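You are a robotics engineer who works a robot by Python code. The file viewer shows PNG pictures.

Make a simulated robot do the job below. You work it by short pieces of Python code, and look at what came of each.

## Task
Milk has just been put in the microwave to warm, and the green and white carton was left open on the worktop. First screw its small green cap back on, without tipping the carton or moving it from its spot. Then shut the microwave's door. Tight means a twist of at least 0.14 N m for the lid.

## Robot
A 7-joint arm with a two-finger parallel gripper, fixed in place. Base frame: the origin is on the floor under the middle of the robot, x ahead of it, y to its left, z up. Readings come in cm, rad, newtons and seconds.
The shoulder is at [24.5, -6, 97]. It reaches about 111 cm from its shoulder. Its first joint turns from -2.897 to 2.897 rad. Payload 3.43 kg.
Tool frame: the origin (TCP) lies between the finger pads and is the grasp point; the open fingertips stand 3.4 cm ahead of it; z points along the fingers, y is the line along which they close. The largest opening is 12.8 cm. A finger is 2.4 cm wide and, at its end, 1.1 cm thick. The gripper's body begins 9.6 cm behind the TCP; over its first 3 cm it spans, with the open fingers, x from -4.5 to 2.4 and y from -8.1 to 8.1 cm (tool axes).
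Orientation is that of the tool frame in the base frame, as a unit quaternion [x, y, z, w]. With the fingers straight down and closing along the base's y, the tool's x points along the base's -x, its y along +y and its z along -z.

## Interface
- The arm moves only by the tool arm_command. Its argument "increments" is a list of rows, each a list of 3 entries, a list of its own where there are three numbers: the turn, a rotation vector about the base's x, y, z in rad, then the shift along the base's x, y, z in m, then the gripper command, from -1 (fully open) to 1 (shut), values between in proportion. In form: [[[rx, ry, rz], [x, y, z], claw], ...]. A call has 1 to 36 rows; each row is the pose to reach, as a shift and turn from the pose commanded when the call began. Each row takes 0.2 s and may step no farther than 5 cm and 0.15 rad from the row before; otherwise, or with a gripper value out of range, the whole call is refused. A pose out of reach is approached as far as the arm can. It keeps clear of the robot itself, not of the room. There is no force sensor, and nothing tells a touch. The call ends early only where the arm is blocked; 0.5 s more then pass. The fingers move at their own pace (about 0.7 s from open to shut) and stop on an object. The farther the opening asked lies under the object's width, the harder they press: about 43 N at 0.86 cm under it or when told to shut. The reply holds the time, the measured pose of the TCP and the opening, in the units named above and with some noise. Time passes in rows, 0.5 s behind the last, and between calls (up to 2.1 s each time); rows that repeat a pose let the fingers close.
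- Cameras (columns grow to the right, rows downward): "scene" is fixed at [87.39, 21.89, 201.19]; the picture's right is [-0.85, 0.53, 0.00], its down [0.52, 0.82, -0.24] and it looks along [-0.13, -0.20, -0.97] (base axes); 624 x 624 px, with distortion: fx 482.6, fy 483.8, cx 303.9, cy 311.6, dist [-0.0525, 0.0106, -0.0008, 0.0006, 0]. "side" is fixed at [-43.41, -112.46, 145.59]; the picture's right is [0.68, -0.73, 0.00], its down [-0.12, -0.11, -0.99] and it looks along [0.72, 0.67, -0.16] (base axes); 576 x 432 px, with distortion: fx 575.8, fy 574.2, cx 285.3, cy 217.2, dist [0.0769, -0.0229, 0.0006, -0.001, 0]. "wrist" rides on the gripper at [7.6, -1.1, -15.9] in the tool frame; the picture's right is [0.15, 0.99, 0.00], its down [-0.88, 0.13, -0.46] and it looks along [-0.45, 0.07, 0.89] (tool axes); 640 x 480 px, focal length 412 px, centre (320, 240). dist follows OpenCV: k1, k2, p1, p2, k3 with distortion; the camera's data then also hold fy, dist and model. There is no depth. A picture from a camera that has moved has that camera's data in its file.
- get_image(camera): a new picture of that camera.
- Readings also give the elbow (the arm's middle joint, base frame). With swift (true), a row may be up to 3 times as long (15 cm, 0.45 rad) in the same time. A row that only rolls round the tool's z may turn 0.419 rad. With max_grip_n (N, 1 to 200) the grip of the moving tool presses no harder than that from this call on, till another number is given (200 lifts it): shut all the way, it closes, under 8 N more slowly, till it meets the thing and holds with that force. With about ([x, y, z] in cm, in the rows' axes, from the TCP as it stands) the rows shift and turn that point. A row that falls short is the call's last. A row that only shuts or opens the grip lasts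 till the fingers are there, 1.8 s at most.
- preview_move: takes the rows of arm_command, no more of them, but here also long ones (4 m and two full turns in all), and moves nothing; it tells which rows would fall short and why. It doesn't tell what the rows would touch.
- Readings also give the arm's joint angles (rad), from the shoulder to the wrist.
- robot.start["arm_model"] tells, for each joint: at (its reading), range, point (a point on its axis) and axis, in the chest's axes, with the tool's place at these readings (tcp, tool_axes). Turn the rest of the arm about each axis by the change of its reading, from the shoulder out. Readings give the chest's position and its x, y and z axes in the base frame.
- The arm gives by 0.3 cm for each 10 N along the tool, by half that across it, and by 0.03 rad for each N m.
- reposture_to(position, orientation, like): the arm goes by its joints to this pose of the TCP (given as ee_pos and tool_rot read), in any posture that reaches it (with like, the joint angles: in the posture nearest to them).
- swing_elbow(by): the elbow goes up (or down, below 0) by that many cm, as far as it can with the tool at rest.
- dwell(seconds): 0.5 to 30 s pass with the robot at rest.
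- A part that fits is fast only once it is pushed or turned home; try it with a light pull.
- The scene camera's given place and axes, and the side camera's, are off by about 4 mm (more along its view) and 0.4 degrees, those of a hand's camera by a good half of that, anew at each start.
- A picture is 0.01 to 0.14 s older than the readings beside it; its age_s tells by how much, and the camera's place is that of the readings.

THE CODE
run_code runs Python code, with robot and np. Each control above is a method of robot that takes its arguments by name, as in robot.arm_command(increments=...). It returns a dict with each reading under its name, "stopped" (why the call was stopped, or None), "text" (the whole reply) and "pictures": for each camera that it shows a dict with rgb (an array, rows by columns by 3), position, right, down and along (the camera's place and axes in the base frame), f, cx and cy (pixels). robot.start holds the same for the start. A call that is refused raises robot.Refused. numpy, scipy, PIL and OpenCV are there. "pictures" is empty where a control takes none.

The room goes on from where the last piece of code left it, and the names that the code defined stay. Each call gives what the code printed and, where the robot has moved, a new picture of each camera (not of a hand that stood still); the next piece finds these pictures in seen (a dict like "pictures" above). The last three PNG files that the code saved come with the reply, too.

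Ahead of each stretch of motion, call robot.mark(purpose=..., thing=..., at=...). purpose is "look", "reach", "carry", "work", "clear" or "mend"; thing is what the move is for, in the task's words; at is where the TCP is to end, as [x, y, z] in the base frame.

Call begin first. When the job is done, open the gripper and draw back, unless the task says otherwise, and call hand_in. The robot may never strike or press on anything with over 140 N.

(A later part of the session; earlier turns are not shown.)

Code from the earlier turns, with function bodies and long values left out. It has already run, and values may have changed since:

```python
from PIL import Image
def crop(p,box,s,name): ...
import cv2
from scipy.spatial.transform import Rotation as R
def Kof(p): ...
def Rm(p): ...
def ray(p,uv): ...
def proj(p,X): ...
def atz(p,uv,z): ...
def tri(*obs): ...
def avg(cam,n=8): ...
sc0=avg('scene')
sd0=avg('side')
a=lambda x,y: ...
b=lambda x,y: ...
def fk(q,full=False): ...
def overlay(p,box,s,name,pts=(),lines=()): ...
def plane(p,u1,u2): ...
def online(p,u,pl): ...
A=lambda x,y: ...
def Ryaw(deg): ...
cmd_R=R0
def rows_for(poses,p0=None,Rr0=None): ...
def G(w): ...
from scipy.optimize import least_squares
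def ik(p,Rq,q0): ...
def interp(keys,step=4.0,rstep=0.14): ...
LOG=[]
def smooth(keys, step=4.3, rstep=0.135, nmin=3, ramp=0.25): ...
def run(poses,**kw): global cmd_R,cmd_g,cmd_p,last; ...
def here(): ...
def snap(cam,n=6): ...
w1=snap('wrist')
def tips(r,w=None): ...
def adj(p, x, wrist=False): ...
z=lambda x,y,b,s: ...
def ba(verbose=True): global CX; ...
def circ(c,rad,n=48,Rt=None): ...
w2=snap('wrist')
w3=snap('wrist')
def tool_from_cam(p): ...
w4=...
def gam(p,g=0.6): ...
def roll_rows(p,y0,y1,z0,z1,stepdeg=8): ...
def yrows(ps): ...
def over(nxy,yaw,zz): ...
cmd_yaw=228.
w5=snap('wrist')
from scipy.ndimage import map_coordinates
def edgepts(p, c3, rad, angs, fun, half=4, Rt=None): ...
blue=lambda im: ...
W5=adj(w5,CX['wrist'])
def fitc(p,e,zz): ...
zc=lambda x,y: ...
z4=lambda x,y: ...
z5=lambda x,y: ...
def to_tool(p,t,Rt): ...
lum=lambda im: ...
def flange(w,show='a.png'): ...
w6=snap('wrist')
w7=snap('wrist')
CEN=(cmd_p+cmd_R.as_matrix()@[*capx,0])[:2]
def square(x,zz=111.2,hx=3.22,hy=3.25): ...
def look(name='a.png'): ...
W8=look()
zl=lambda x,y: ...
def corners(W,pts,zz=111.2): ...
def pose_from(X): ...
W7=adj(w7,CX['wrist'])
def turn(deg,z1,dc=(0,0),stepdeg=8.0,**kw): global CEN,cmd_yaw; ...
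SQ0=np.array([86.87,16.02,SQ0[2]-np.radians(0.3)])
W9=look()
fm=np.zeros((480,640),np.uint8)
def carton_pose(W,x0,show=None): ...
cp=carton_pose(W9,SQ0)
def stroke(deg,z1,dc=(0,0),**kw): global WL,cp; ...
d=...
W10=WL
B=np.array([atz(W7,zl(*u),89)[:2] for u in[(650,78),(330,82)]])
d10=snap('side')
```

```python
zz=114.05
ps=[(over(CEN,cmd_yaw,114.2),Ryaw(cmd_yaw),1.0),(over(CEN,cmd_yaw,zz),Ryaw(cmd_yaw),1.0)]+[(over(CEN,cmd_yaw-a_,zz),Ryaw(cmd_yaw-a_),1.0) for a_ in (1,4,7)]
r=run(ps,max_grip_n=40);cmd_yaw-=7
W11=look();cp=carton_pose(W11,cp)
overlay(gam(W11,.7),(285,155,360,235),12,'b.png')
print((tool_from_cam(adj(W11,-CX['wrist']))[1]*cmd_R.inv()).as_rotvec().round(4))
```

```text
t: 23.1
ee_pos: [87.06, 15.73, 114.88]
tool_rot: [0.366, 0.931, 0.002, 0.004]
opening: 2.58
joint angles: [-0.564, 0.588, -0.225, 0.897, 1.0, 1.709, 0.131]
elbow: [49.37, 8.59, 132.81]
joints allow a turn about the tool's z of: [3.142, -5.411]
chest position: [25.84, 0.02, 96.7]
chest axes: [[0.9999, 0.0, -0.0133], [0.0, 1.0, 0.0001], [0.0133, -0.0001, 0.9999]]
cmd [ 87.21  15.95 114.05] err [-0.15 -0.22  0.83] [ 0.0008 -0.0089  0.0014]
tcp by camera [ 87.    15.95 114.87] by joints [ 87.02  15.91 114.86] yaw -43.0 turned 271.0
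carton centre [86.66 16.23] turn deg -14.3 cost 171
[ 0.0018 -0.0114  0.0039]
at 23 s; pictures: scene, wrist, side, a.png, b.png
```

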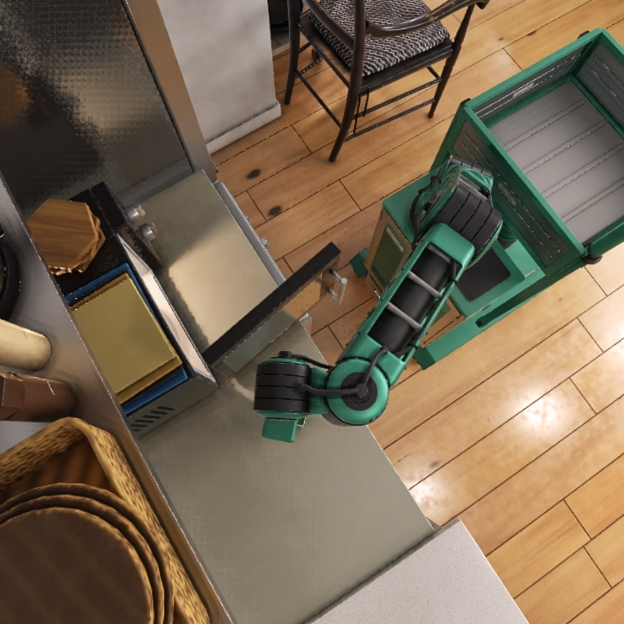

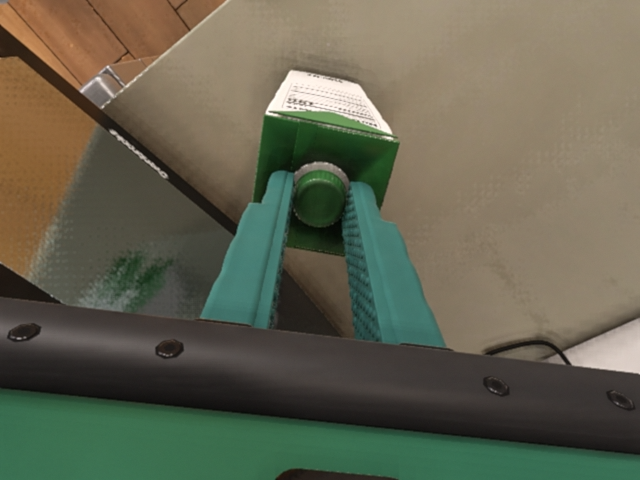

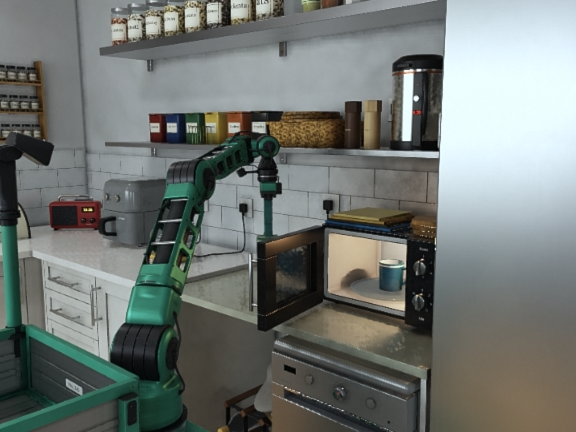

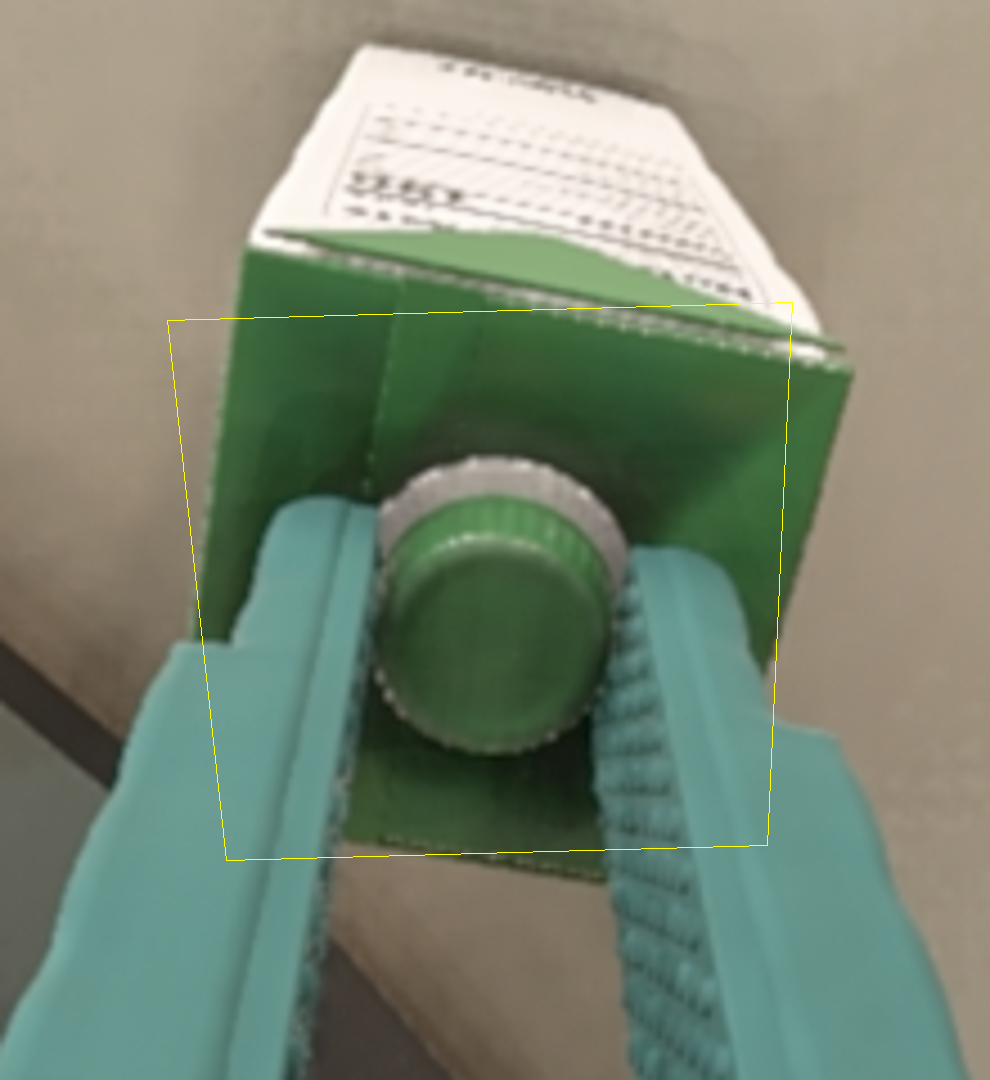

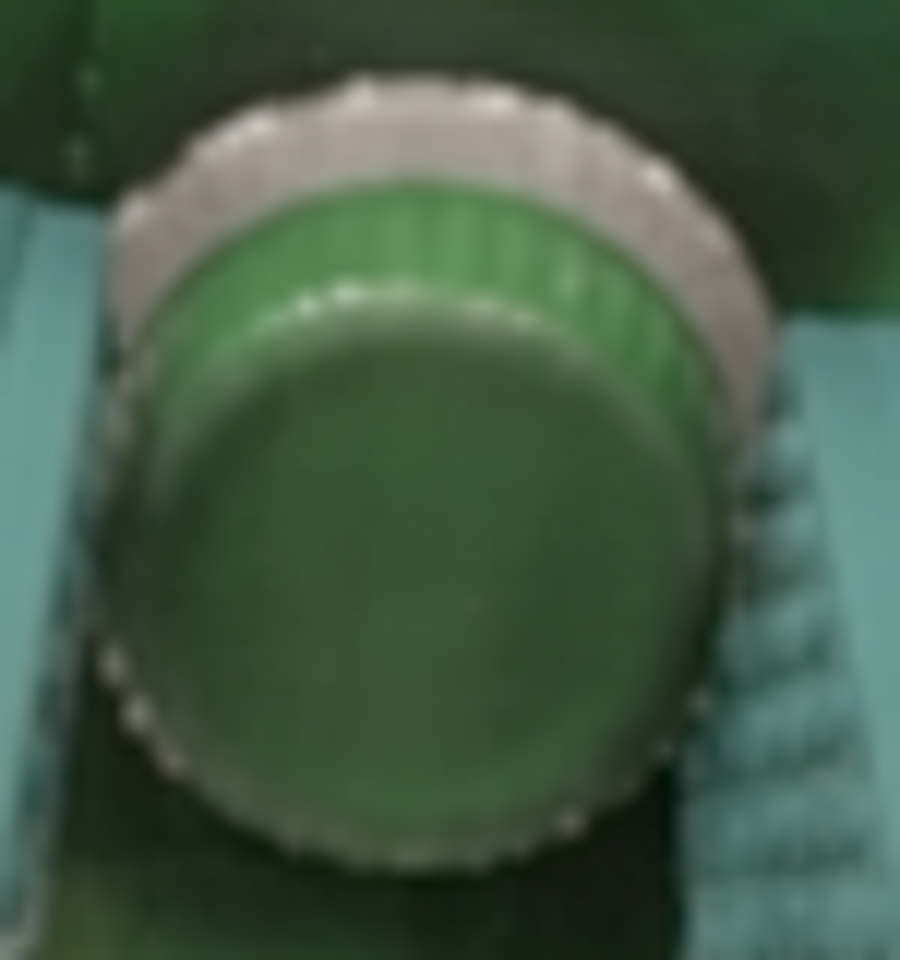

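```python
print(pose_from(corners(W11,[(247,247),(853,372)])))
def edge_angle(W):
    im=np.asarray(W['rgb'],float);I=cv2.GaussianBlur((im[...,0]-im[...,2])/(im.sum(-1)/3+10),(0,0),.7)
    out=[]
    big=cv2.dilate(fm,np.ones((15,15),np.uint8))
    for y in np.arange(3,54,.25):
        xs=np.arange(73.2,75.8,.02);uv=proj(W,np.c_[xs,np.full_like(xs,y),np.full_like(xs,89.)])
        if uv[:,0].min()<3 or uv[:,0].max()>636 or uv[:,1].min()<3 or (uv[:,1]-(290+uv[:,0]*0.11)).max()>0: continue
        if map_coordinates(big,[uv[:,1],uv[:,0]],order=0).any(): continue
        v=map_coordinates(I,[uv[:,1],uv[:,0]],order=1);g_=-np.gradient(v);k=np.argmax(g_)
        if g_[k]<.004 or k<10 or k>len(xs)-11: continue
        w_=np.clip(g_[k-9:k+10],0,None);out.append((y,(xs[k-9:k+10]*w_).sum()/w_.sum()))
    o=np.array(out)
    if len(o)<10: return None
    s=least_squares(lambda x:x[0]+x[1]*(o[:,0]-20)-o[:,1],[np.median(o[:,1]),0],loss='cauchy',f_scale=.03)
    good=np.abs(s.fun)<.06
    return s.x,good.sum(),o[good,0].min(),o[good,0].max(),np.std(s.fun[good])
views=[(w1,100),(w2,130),(w3,130),(w4,200),(w5,228),(w6,228),(w7,228)]
views=[(adj(w,CX['wrist']),y) for w,y in views]+[(W8,108),(W9,-4),(W10,-36),(W11,-43)]
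for (W,yw),rr in zip(views,LOG):
    e=edge_angle(W);rd=(tool_from_cam(adj(W,-CX['wrist']))[1]*Ryaw(yw).inv()).as_rotvec()[2]
    j=(R.from_matrix(fk(rr['joint angles'])[1])*Ryaw(yw).inv()).as_rotvec()[2]
    print(yw,'reading',round(rd,4),'joints',round(j,4),None if e is None else ('true lag',round(rd+e[0][1],4),'x',round(e[0][0],2),e[1:4],round(e[4],3)))
```

```text
[[82.28, 16.17], [86.92, 20.66]]
centre [86.84 16.1 ] turn deg -13.1 res 0.01
[86.8366452  16.10351323 -0.80124374]
100 reading -0.0001 joints -0.0027 ('true lag', np.float64(0.0031), 'x', np.float64(74.5), (np.int64(56), np.float64(27.75), np.float64(41.5)), np.float64(0.006))
130 reading 0.0021 joints 0.0008 ('true lag', np.float64(0.0073), 'x', np.float64(74.53), (np.int64(29), np.float64(28.5), np.float64(38.0)), np.float64(0.015))
130 reading 0.0015 joints -0.0015 ('true lag', np.float64(0.0046), 'x', np.float64(74.55), (np.int64(31), np.float64(28.25), np.float64(38.5)), np.float64(0.012))
200 reading -0.0002 joints -0.0042 ('true lag', np.float64(0.0037), 'x', np.float64(74.5), (np.int64(108), np.float64(25.75), np.float64(52.5)), np.float64(0.013))
228 reading -0.0037 joints -0.0048 ('true lag', np.float64(0.003), 'x', np.float64(74.62), (np.int64(85), np.float64(13.75), np.float64(34.75)), np.float64(0.013))
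228 reading -0.0032 joints -0.0039 ('true lag', np.float64(0.0046), 'x', np.float64(74.48), (np.int64(83), np.float64(14.0), np.float64(34.5)), np.float64(0.013))
228 reading -0.0021 joints -0.0032 ('true lag', np.float64(0.0038), 'x', np.float64(74.45), (np.int64(82), np.float64(14.25), np.float64(34.5)), np.float64(0.011))
108 reading 0.0066 joints 0.0037 ('true lag', np.float64(0.0216), 'x', np.float64(74.48), (np.int64(79), np.float64(3.0), np.float64(39.0)), np.float64(0.013))
-4 reading -0.0005 joints -0.0013 None
-36 reading 0.0055 joints 0.0024 ('true lag', np.float64(0.0063), 'x', np.float64(74.55), (np.int64(27), np.float64(3.0), np.float64(9.75)), np.float64(0.007))
-43 reading 0.0039 joints 0.0021 ('true lag', np.float64(0.0045), 'x', np.float64(74.55), (np.int64(38), np.float64(3.0), np.float64(12.25)), np.float64(0.008))
at 23 s; pictures: none, as the robot has not moved
```

```python
w12=snap('wrist',10);W12=adj(w12,CX['wrist'])
t,Rt=tool_from_cam(w12);rd=(Rt*cmd_R.inv()).as_rotvec();print(t.round(2),rd.round(4));e=edge_angle(W12);print(e,rd[2]+e[0][1])
def shift(A_,B_,box):
    g=lambda p:np.asarray(p['rgb'],np.float32).mean(-1)[box[1]:box[3],box[0]:box[2]].copy()
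    M=np.eye(2,3,dtype=np.float32);cc,M=cv2.findTransformECC(g(A_),g(B_),M,cv2.MOTION_EUCLIDEAN,(3,200,1e-6),None,3)
    ctr=np.array([(box[2]-box[0])/2,(box[3]-box[1])/2,1]);return (M@ctr-ctr[:2]).round(2),round(float(np.arctan2(M[1,0],M[0,0])),4),round(cc,4)
for nm,box in dict(cap=(300,172,340,222),carton=(255,62,405,165),door=(10,10,230,280),right=(470,250,635,365)).items(): print(nm,shift(W11,W12,box))
print('cap W9->W12',shift(W9,W12,(300,172,340,222)),'cap W10->W12',shift(W10,W12,(300,172,340,222)))
for rr in LOG[-5:]: print(rr['t'],rr['joint angles'],rr['chest axes'][0])
```

```text
[ 87.    15.95 114.87] [ 0.0018 -0.0114  0.0039]
(array([7.45520547e+01, 7.21727536e-04]), np.int64(38), np.float64(3.0), np.float64(12.25), np.float64(0.0072530160462101635)) 0.0045983315314280385
cap (array([-0.01,  0.  ]), -0.0002, 1.0)
carton (array([0., 0.]), 0.0, 1.0)
door (array([-0.,  0.]), -0.0, 1.0)
right (array([-0., -0.]), 0.0, 1.0)
cap W9->W12 (array([-3.08,  0.06]), -0.2586, 0.9506) cap W10->W12 (array([-0.06, -0.  ]), -0.0131, 0.9857)
14.0 [-0.084, 0.623, 0.342, 0.853, -1.091, 1.801, -2.534] [0.9999, -0.0001, -0.0136]
17.3 [-0.298, 0.461, 0.019, 1.079, -0.274, 1.585, -1.3] [0.9999, -0.0001, -0.0136]
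20.4 [-0.475, 0.524, -0.079, 0.986, 0.716, 1.632, -0.237] [0.9999, 0.0, -0.0136]
21.6 [-0.539, 0.572, -0.18, 0.916, 0.927, 1.688, 0.091] [0.9999, 0.0, -0.0135]
23.1 [-0.564, 0.588, -0.225, 0.897, 1.0, 1.709, 0.131] [0.9999, 0.0, -0.0133]
at 23 s; pictures: none, as the robot has not moved
```

```python
def jac(q):
    q=np.array(q,float);p0,a0=fk(q);J=np.zeros((6,7))
    for i in range(7):
        d=np.zeros(7);d[i]=1e-5;p1,a1=fk(q+d);J[:3,i]=(p1-p0)/1e-5/100;J[3:,i]=R.from_matrix(a1@a0.T).as_rotvec()/1e-5
    return J
np.set_printoptions(suppress=True,linewidth=160)
for rr,F in ((LOG[6],9),(LOG[7],7),(LOG[8],6),(LOG[9],14),(LOG[10],25)):
    J=jac(rr['joint angles']);tau=J.T@[0,0,F,0,0,0]
    print(F,'tau',tau.round(2),'yaw per compliance',(tau*J[5]).round(2))
print(J.round(2))
```

```text
9 tau [ 0.   -5.6   0.88 -3.12  0.   -0.    0.  ] yaw per compliance [-0.   -0.    0.71 -0.61 -0.    0.   -0.  ]
7 tau [ 0.   -4.5   0.1  -2.83  0.   -0.03 -0.  ] yaw per compliance [-0.   -0.    0.09 -0.02 -0.    0.    0.  ]
6 tau [ 0.   -3.86 -0.25 -2.3  -0.   -0.02  0.  ] yaw per compliance [-0.   -0.   -0.22  0.09  0.   -0.   -0.  ]
14 tau [ 0.   -8.91 -0.95 -5.15 -0.01 -0.05  0.  ] yaw per compliance [-0.   -0.   -0.79  0.5   0.01 -0.   -0.  ]
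25 tau [  0.   -15.81  -1.95  -9.04  -0.02  -0.12   0.  ] yaw per compliance [-0.   -0.   -1.62  1.12  0.02 -0.   -0.  ]
[[ 0.22  0.16 -0.13 -0.14 -0.03 -0.2   0.  ]
 [-0.61  0.1   0.42 -0.11 -0.04  0.15  0.  ]
 [ 0.   -0.63 -0.08 -0.36 -0.   -0.    0.  ]
 [-0.   -0.53  0.47 -0.36  0.14  0.58  0.02]
 [-0.    0.85  0.3   0.92 -0.08  0.82  0.  ]
 [-1.    0.    0.83 -0.12 -0.99  0.01 -1.  ]]
at 23 s; pictures: none, as the robot has not moved
```

```python
zz=113.55;CEN=CEN+[0.1,0.08]
ps=[(over(CEN,cmd_yaw,113.75),Ryaw(cmd_yaw),1.0),(over(CEN,cmd_yaw,zz),Ryaw(cmd_yaw),1.0)]+[(over(CEN,cmd_yaw-a_,zz),Ryaw(cmd_yaw-a_),1.0) for a_ in (1,2.6,4,4.7,5)]
r=run(ps,max_grip_n=200);cmd_yaw-=5
W13=look();cp=carton_pose(W13,cp)
overlay(gam(W13,.7),(285,155,360,235),12,'b.png')
print((tool_from_cam(adj(W13,-CX['wrist']))[1]*cmd_R.inv()).as_rotvec().round(4),(R.from_matrix(fk(r['joint angles'])[1])*cmd_R.inv()).as_rotvec().round(4),edge_angle(W13))
print('cap',shift(W12,W13,(300,172,340,222)))
```

```text
t: 24.7
ee_pos: [87.08, 15.71, 114.87]
tool_rot: [0.406, 0.914, 0.003, 0.004]
opening: 2.58
joint angles: [-0.571, 0.599, -0.244, 0.885, 1.025, 1.723, 0.187]
elbow: [49.63, 9.01, 132.38]
joints allow a turn about the tool's z of: [3.142, -5.411]
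chest position: [25.76, 0.03, 96.61]
chest axes: [[0.9999, 0.0, -0.0128], [0.0, 1.0, 0.0002], [0.0128, -0.0002, 0.9999]]
cmd [ 87.3   16.02 113.55] err [-0.22 -0.31  1.32] [ 0.0022 -0.0097  0.0017]
tcp by camera [ 87.    15.96 114.81] by joints [ 87.09  15.9  114.74] yaw -48.0 turned 276.0
carton centre [86.63 16.31] turn deg -14.4 cost 171
[ 0.0026 -0.01    0.0028] [ 0.0013 -0.0222  0.0017] (array([74.5188034 ,  0.01114723]), np.int64(43), np.float64(3.0), np.float64(13.75), np.float64(0.00828451721690766))
cap (array([-0.13,  0.07]), -0.0086, 0.9915)
at 25 s; pictures: scene, wrist, side, a.png, b.png
```

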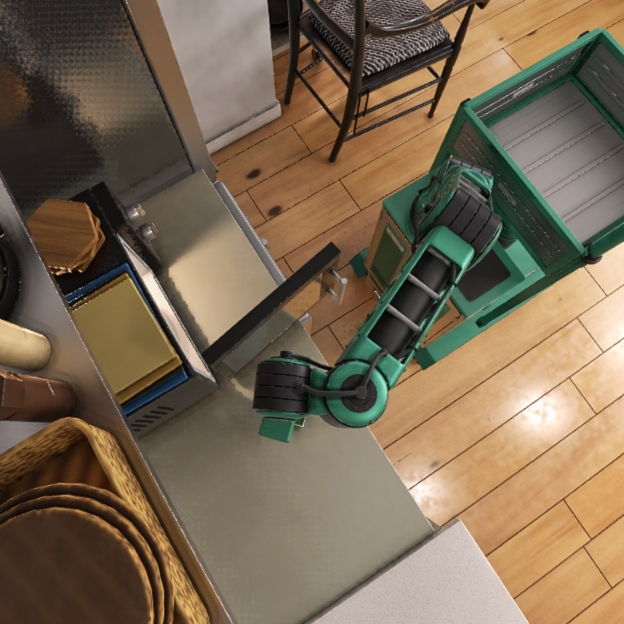

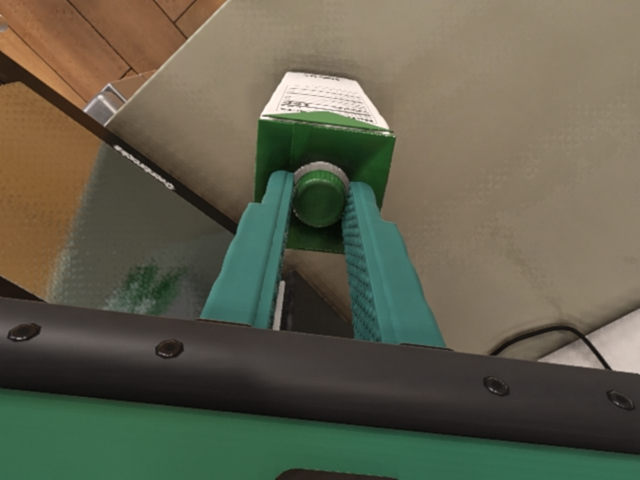

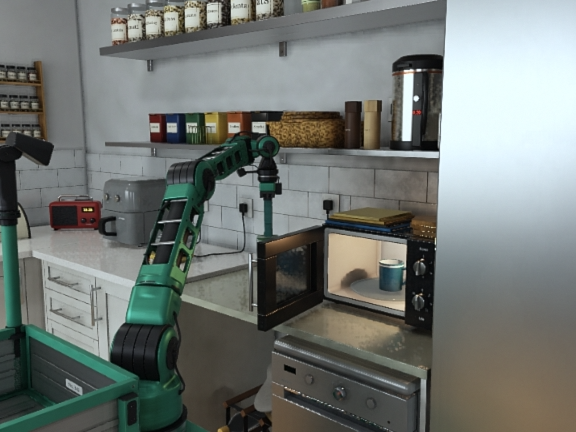

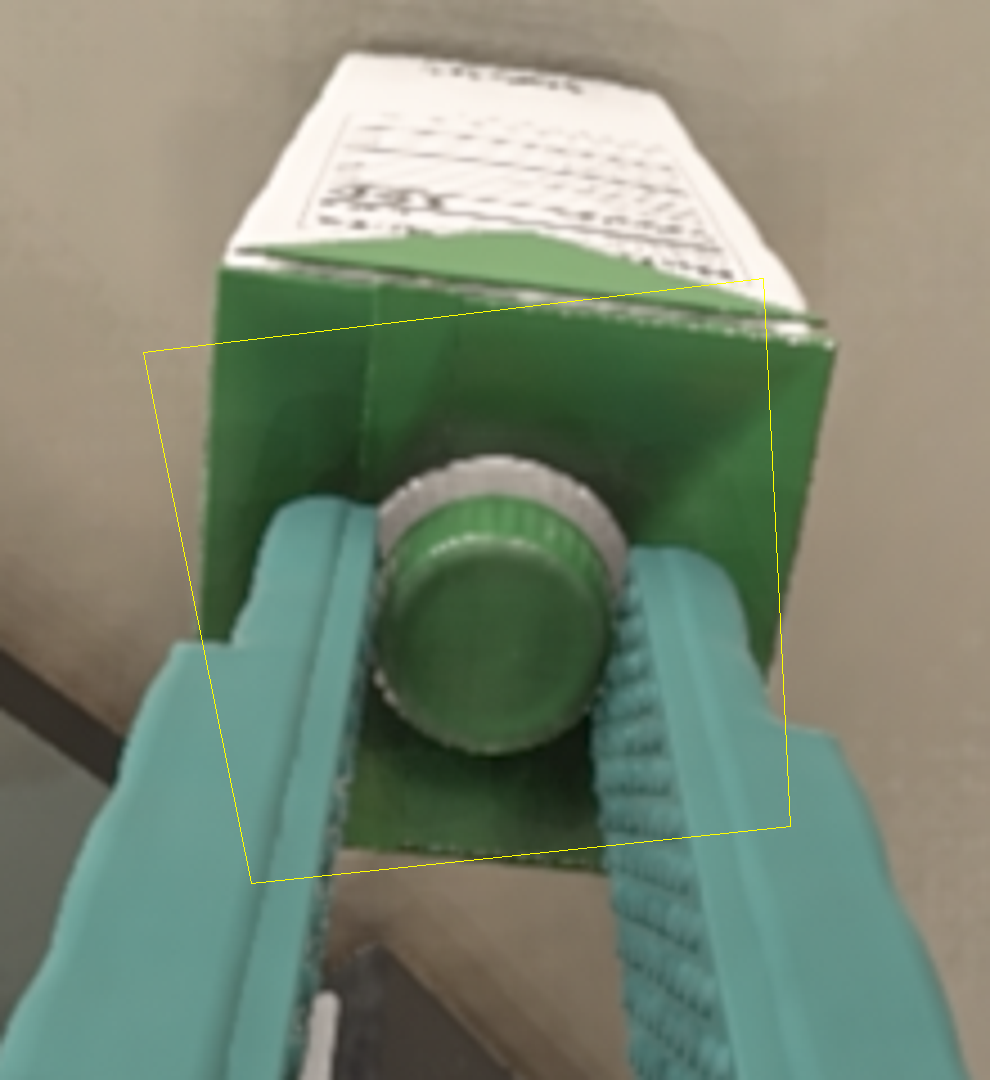

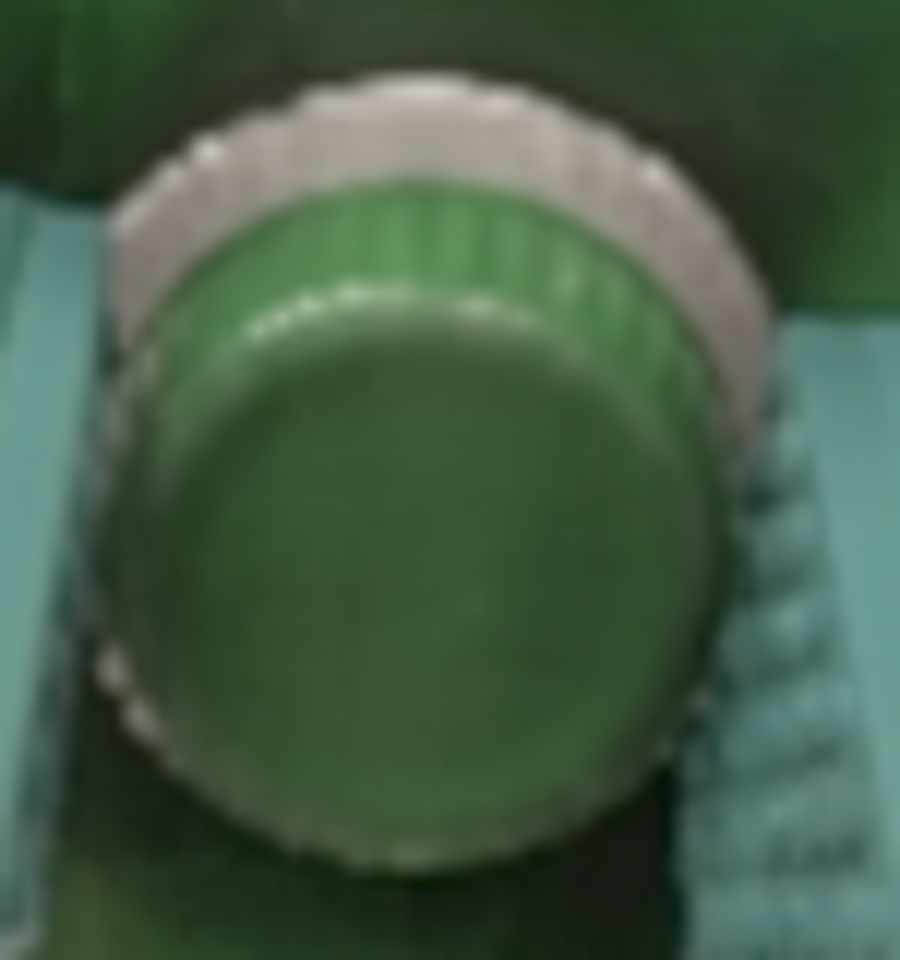

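```python
print(pose_from(corners(W13,[(219,268),(835,345)])))
# true relative camera pose between two wrist pictures from static features
def gray(p): return np.clip(np.asarray(p['rgb']).mean(-1),0,255).astype(np.uint8)
def plane_patch_align(Wa,Wb,regions):
    # regions: (mask in a, z of plane). Photometric fit of b's pose error.
    ga=cv2.GaussianBlur(np.asarray(Wa['rgb'],np.float32).mean(-1),(0,0),1.0);gb=cv2.GaussianBlur(np.asarray(Wb['rgb'],np.float32).mean(-1),(0,0),1.0)
    ga=ga-cv2.GaussianBlur(ga,(0,0),4);gb=gb-cv2.GaussianBlur(gb,(0,0),4)
    Xs=[];vs=[]
    for m,zz in regions:
        v,u=np.nonzero(m);d=np.c_[(u-320)/Wa['f'],(v-240)/Wa['f'],np.ones(len(u))]@Rm(Wa)
        X=Wa['position']+d*((zz-Wa['position'][2])/d[:,2])[:,None]
        uv=proj(Wb,X);k=(uv[:,0]>6)&(uv[:,0]<633)&(uv[:,1]>6)&(uv[:,1]<283+uv[:,0]*.11)
        Xs.append(X[k]);vs.append(ga[v[k],u[k]])
    X=np.vstack(Xs);va=np.concatenate(vs);M=Rm(Wb)
    def f(x):
        c_=((X-Wb['position']-x[:3])@R.from_rotvec(x[3:]).as_matrix())@M.T
        u=320+Wb['f']*c_[:,0]/c_[:,2];v=240+Wb['f']*c_[:,1]/c_[:,2]
        return np.r_[map_coordinates(gb,[v,u],order=1,mode='nearest')-va,x[:3]*40]
    s=least_squares(f,np.zeros(6)+1e-4,x_scale=[.1,.1,.1,.002,.002,.002],loss='soft_l1',f_scale=2,diff_step=None)
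    return s.x.round(4),round(np.sqrt(np.mean(s.fun**2)),2)
def poly(P_): m=np.zeros((480,640),np.uint8);cv2.fillPoly(m,[np.array(P_)],1);return m>0
ims=np.hstack([gray(W12),gray(W13)]);Image.fromarray(ims).save('a.png')
floor=poly([[8,8],[190,8],[120,62],[72,72],[8,15]])
top=poly([[225,6],[250,8],[125,112],[108,104]])|poly([[470,340],[520,315],[570,330],[600,322],[633,290],[633,335],[575,355],[480,348]])
for Wb in (W13,W10):
    print(plane_patch_align(W12,Wb,[(floor,0.)]),plane_patch_align(W12,Wb,[(floor,0.),(top,89.)]))
```

```text
[[82.28, 16.24], [86.95, 20.68]]
centre [86.83 16.12] turn deg -13.7 res 0.02
[86.83047182 16.12086922 -0.81184408]
(array([ 0.0155,  0.0098,  0.0248, -0.0009, -0.0017,  0.0093]), np.float64(2.24)) (array([-0.0569,  0.0179,  0.0099, -0.0011, -0.0023,  0.0088]), np.float64(2.18))
(array([-0.0001, -0.0118, -0.0026,  0.0003,  0.0011,  0.0015]), np.float64(2.74)) (array([ 0.0496,  0.0142, -0.0289,  0.0001,  0.0013,  0.0013]), np.float64(2.26))
at 25 s; pictures: a.png
```

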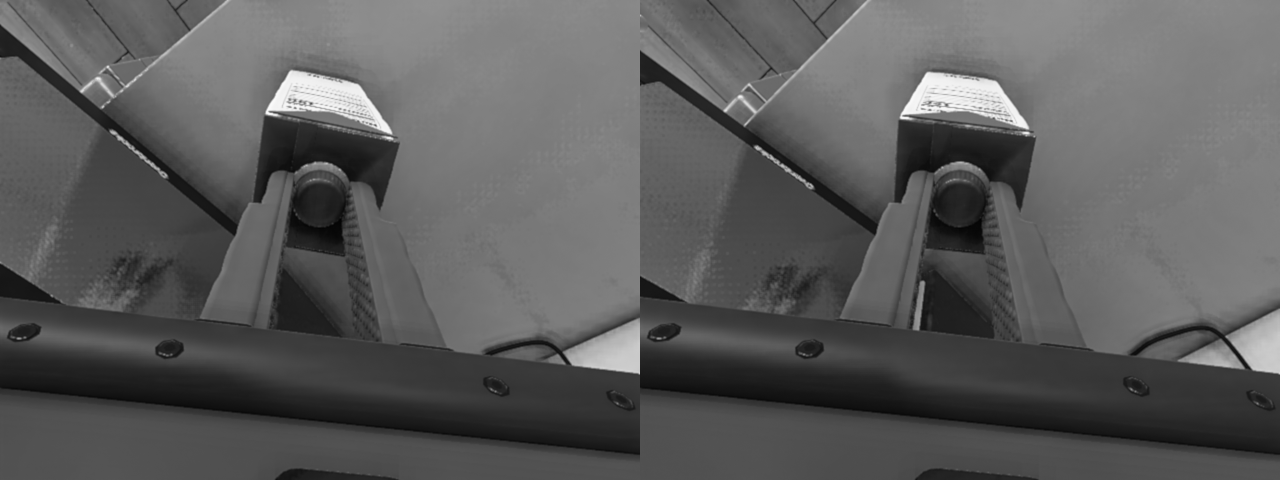

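```python
def twist(angs,zz,dc=(0,0)):
    global cmd_yaw,CEN
    CEN=CEN+dc
    r=run([(over(CEN,cmd_yaw-a_,zz),Ryaw(cmd_yaw-a_),1.0) for a_ in angs]);cmd_yaw-=angs[-1];return r
r=twist((1.5,3.5,5.2,6),113.55)
W14=look();cp=carton_pose(W14,cp)
overlay(gam(W14,.7),(285,155,360,235),12,'b.png')
print((tool_from_cam(adj(W14,-CX['wrist']))[1]*cmd_R.inv()).as_rotvec().round(4),edge_angle(W14))
print('cap',shift(W13,W14,(300,172,340,222)))
```

```text
t: 25.7
ee_pos: [87.05, 15.71, 114.86]
tool_rot: [0.45, 0.893, 0.002, 0.006]
opening: 2.58
joint angles: [-0.585, 0.607, -0.274, 0.876, 1.047, 1.738, 0.255]
elbow: [49.66, 8.98, 131.96]
joints allow a turn about the tool's z of: [2.967, -5.585]
chest position: [25.77, 0.03, 96.61]
chest axes: [[0.9999, 0.0, -0.0129], [0.0, 1.0, 0.0002], [0.0129, -0.0002, 0.9999]]
cmd [ 87.28  16.01 113.55] err [-0.23 -0.3   1.31] [-0.0019 -0.0125  0.0089]
tcp by camera [ 87.06  15.94 114.88] by joints [ 87.05  15.85 114.8 ] yaw -54.0 turned 282.0
carton centre [86.74 16.28] turn deg -13.7 cost 180
[-0.0028 -0.01    0.0102] (array([74.58736926,  0.00582471]), np.int64(48), np.float64(3.0), np.float64(15.25), np.float64(0.006715145637518653))
cap (array([-0.06,  0.04]), -0.008, 0.9923)
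at 26 s; pictures: scene, wrist, side, a.png, b.png
```

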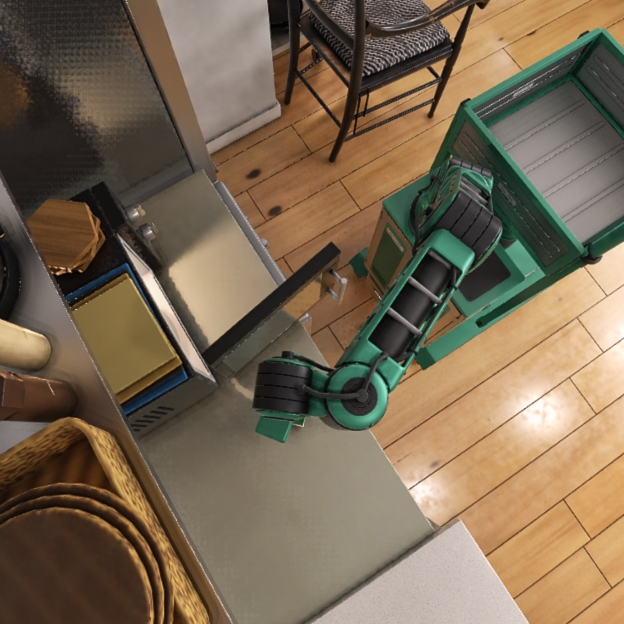

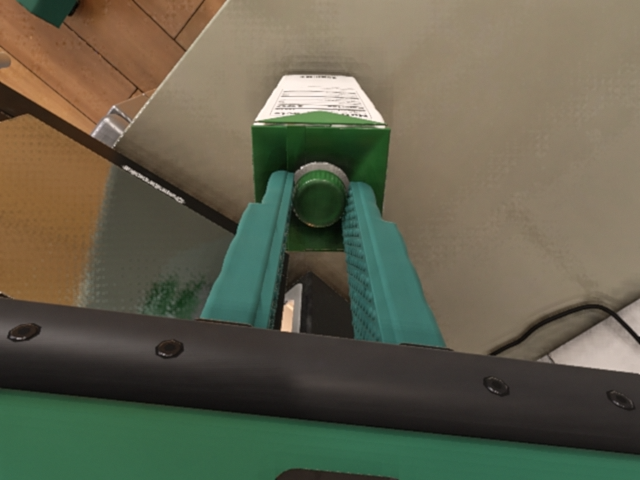

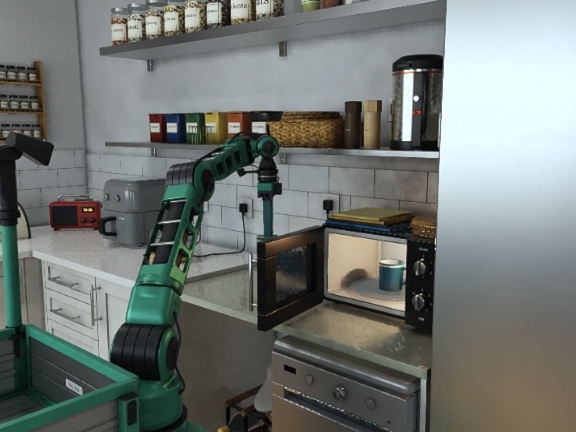

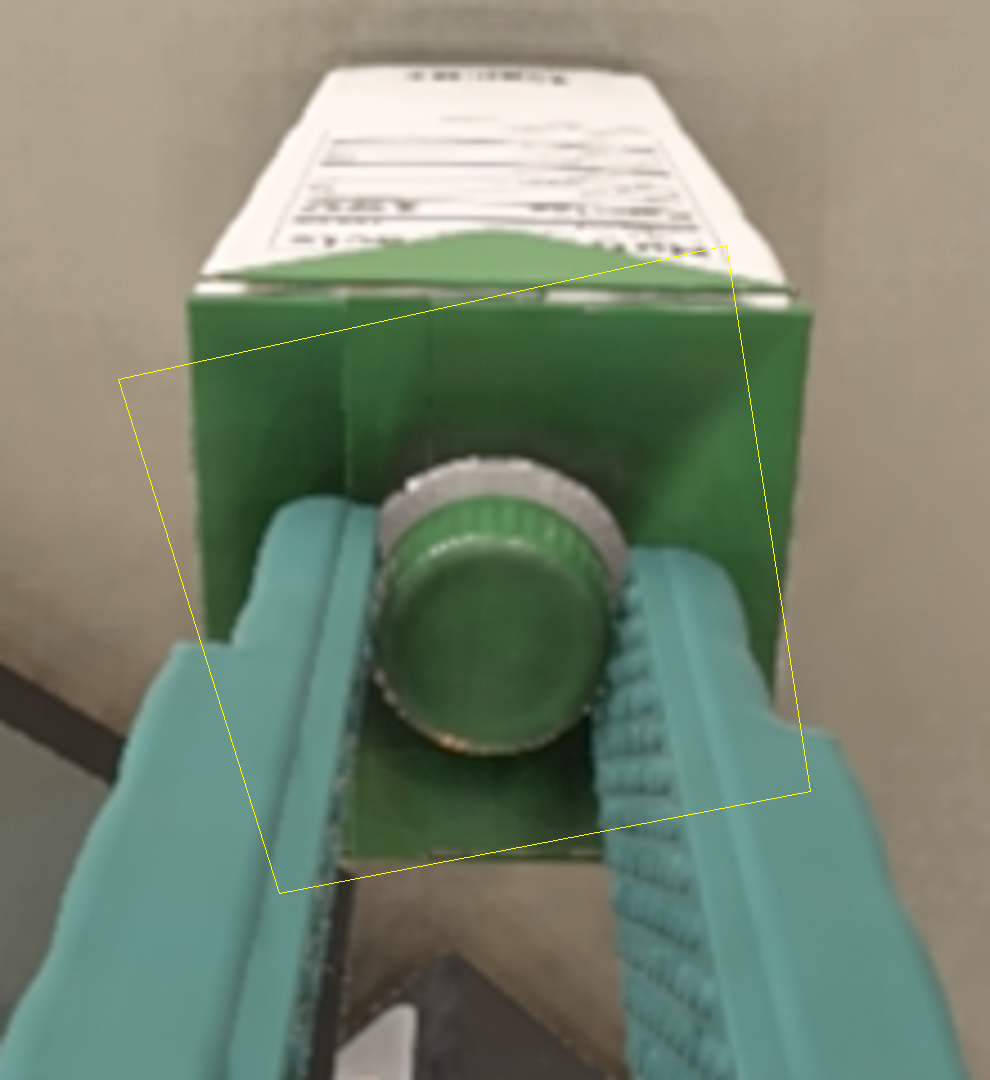

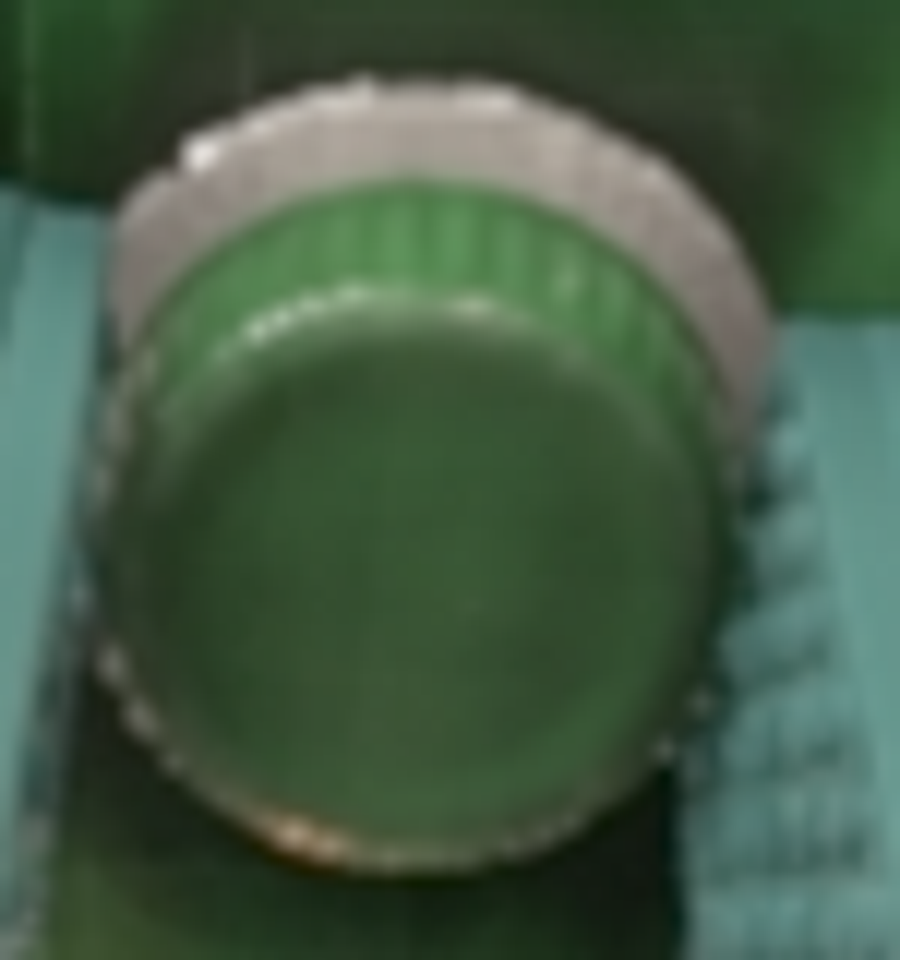

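```python
r=twist((1.7,4,6,7),113.55)
W15=look();cp=carton_pose(W15,cp)
overlay(gam(W15,.7),(285,155,360,235),12,'b.png')
print((tool_from_cam(adj(W15,-CX['wrist']))[1]*cmd_R.inv()).as_rotvec().round(4),edge_angle(W15))
print('cap',shift(W14,W15,(300,172,340,222)))
```

```text
t: 26.7
ee_pos: [87.03, 15.82, 114.8]
tool_rot: [0.504, 0.863, 0.001, 0.002]
opening: 2.58
joint angles: [-0.595, 0.623, -0.307, 0.855, 1.07, 1.768, 0.342]
elbow: [49.76, 9.69, 131.69]
joints allow a turn about the tool's z of: [2.967, -5.76]
chest position: [25.76, 0.04, 96.61]
chest axes: [[0.9999, 0.0, -0.0128], [0.0, 1.0, 0.0001], [0.0128, -0.0001, 0.9999]]
cmd [ 87.27  16.   113.55] err [-0.24 -0.18  1.25] [-0.0003 -0.0045  0.0075]
tcp by camera [ 86.96  15.88 114.89] by joints [ 87.12  15.93 114.83] yaw -61.0 turned 289.0
carton centre [86.68 16.27] turn deg -17.9 cost 166
[ 0.0007 -0.005   0.0069] (array([74.43724061,  0.00683789]), np.int64(56), np.float64(3.0), np.float64(17.0), np.float64(0.007780528102840917))
cap (array([-0.01, -0.11]), -0.0092, 0.9843)
at 27 s; pictures: scene, wrist, side, a.png, b.png
```

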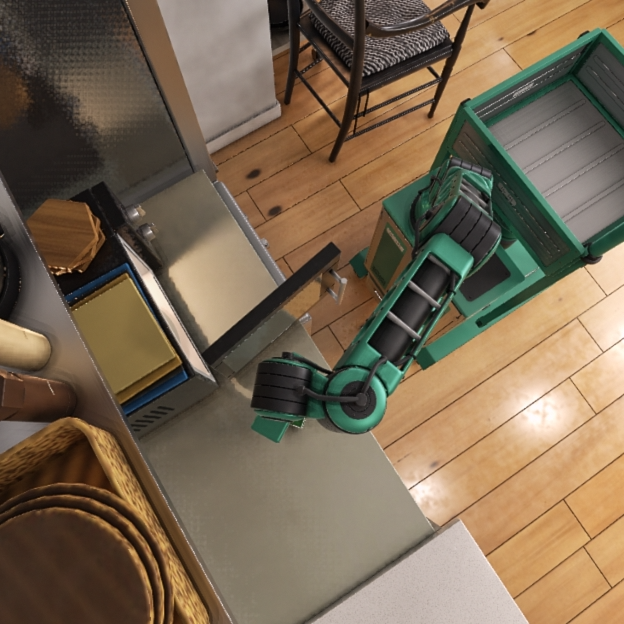

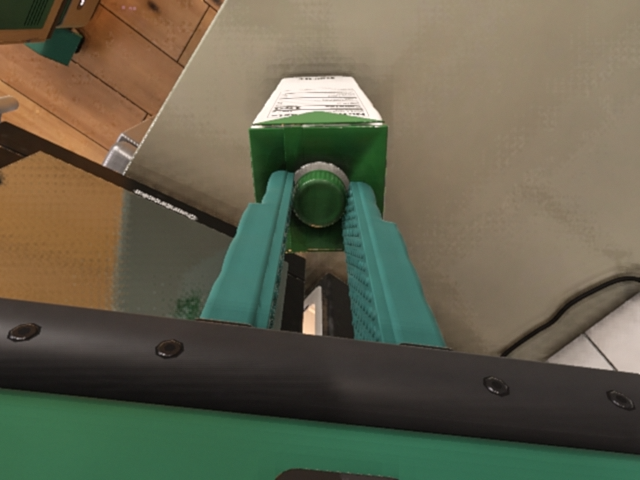

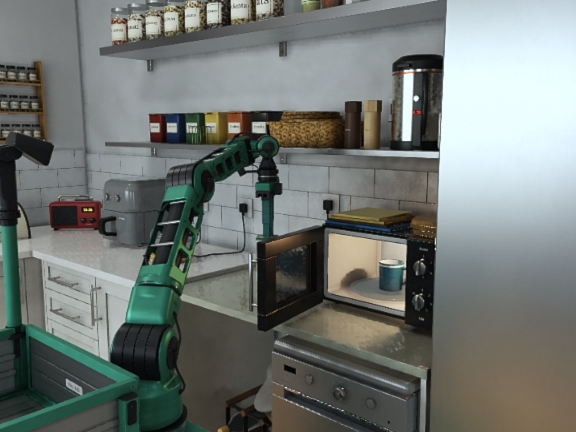

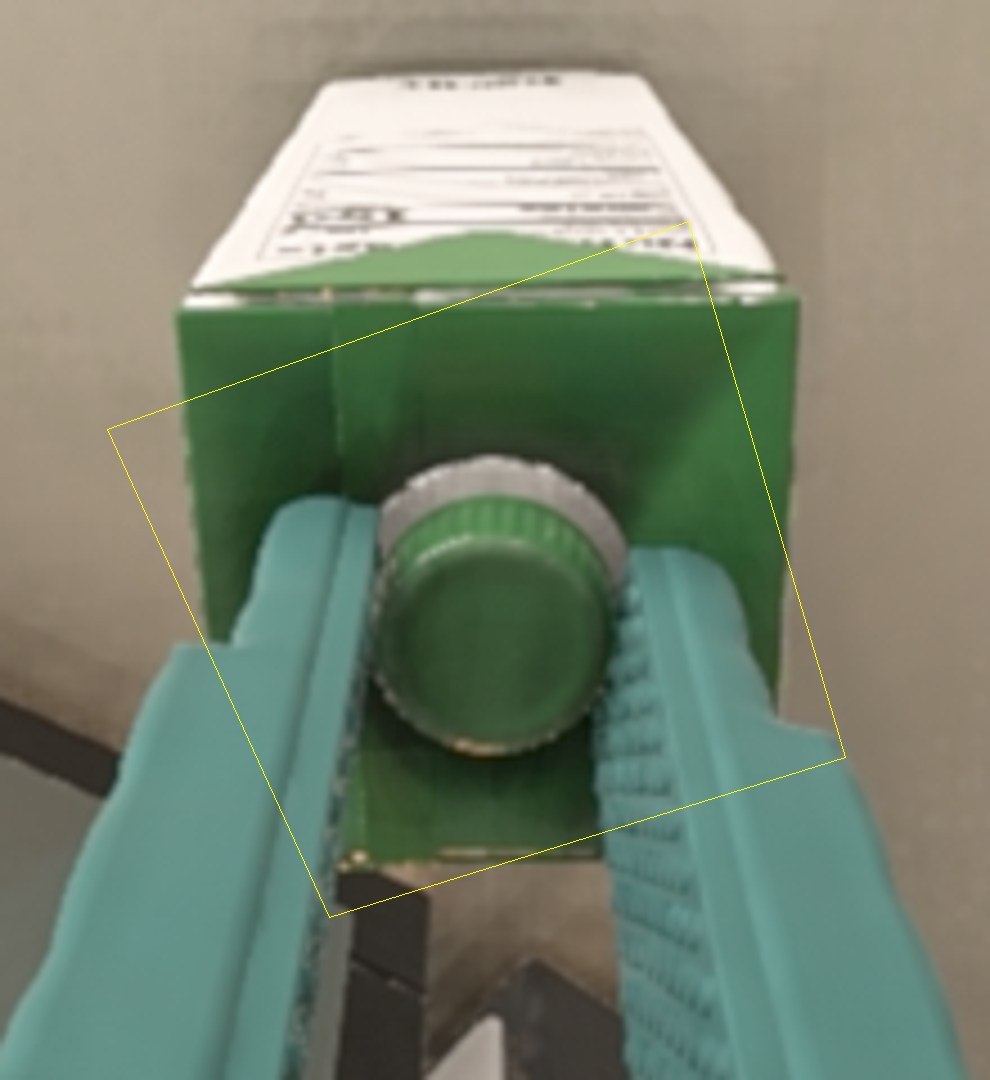

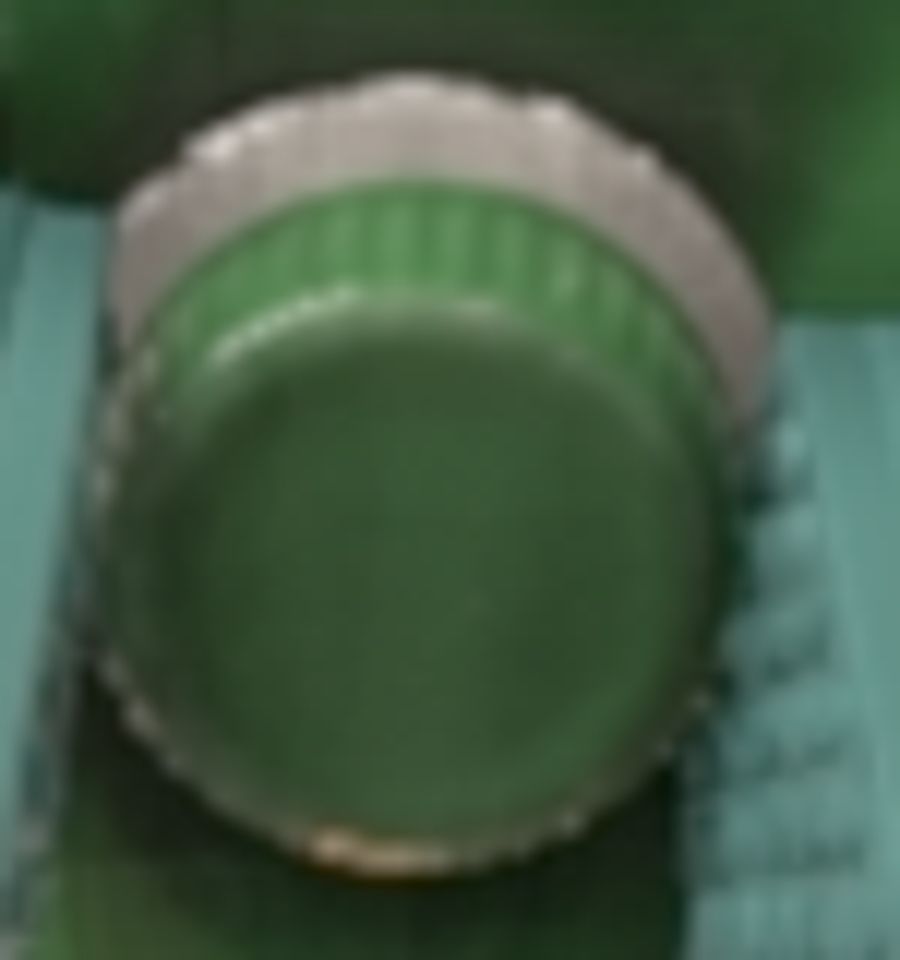

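```python
SD0=adj(sd0,CX['side'])
overlay(gam(sc0,.55),(185,335,240,395),16,'a.png')
overlay(gam(sc0,.55),(85,175,165,265),11,'b.png')
overlay(gam(sd0,.55),(300,205,445,345),7,'c.png')
```

```text
at 27 s; pictures: a.png, b.png, c.png
```

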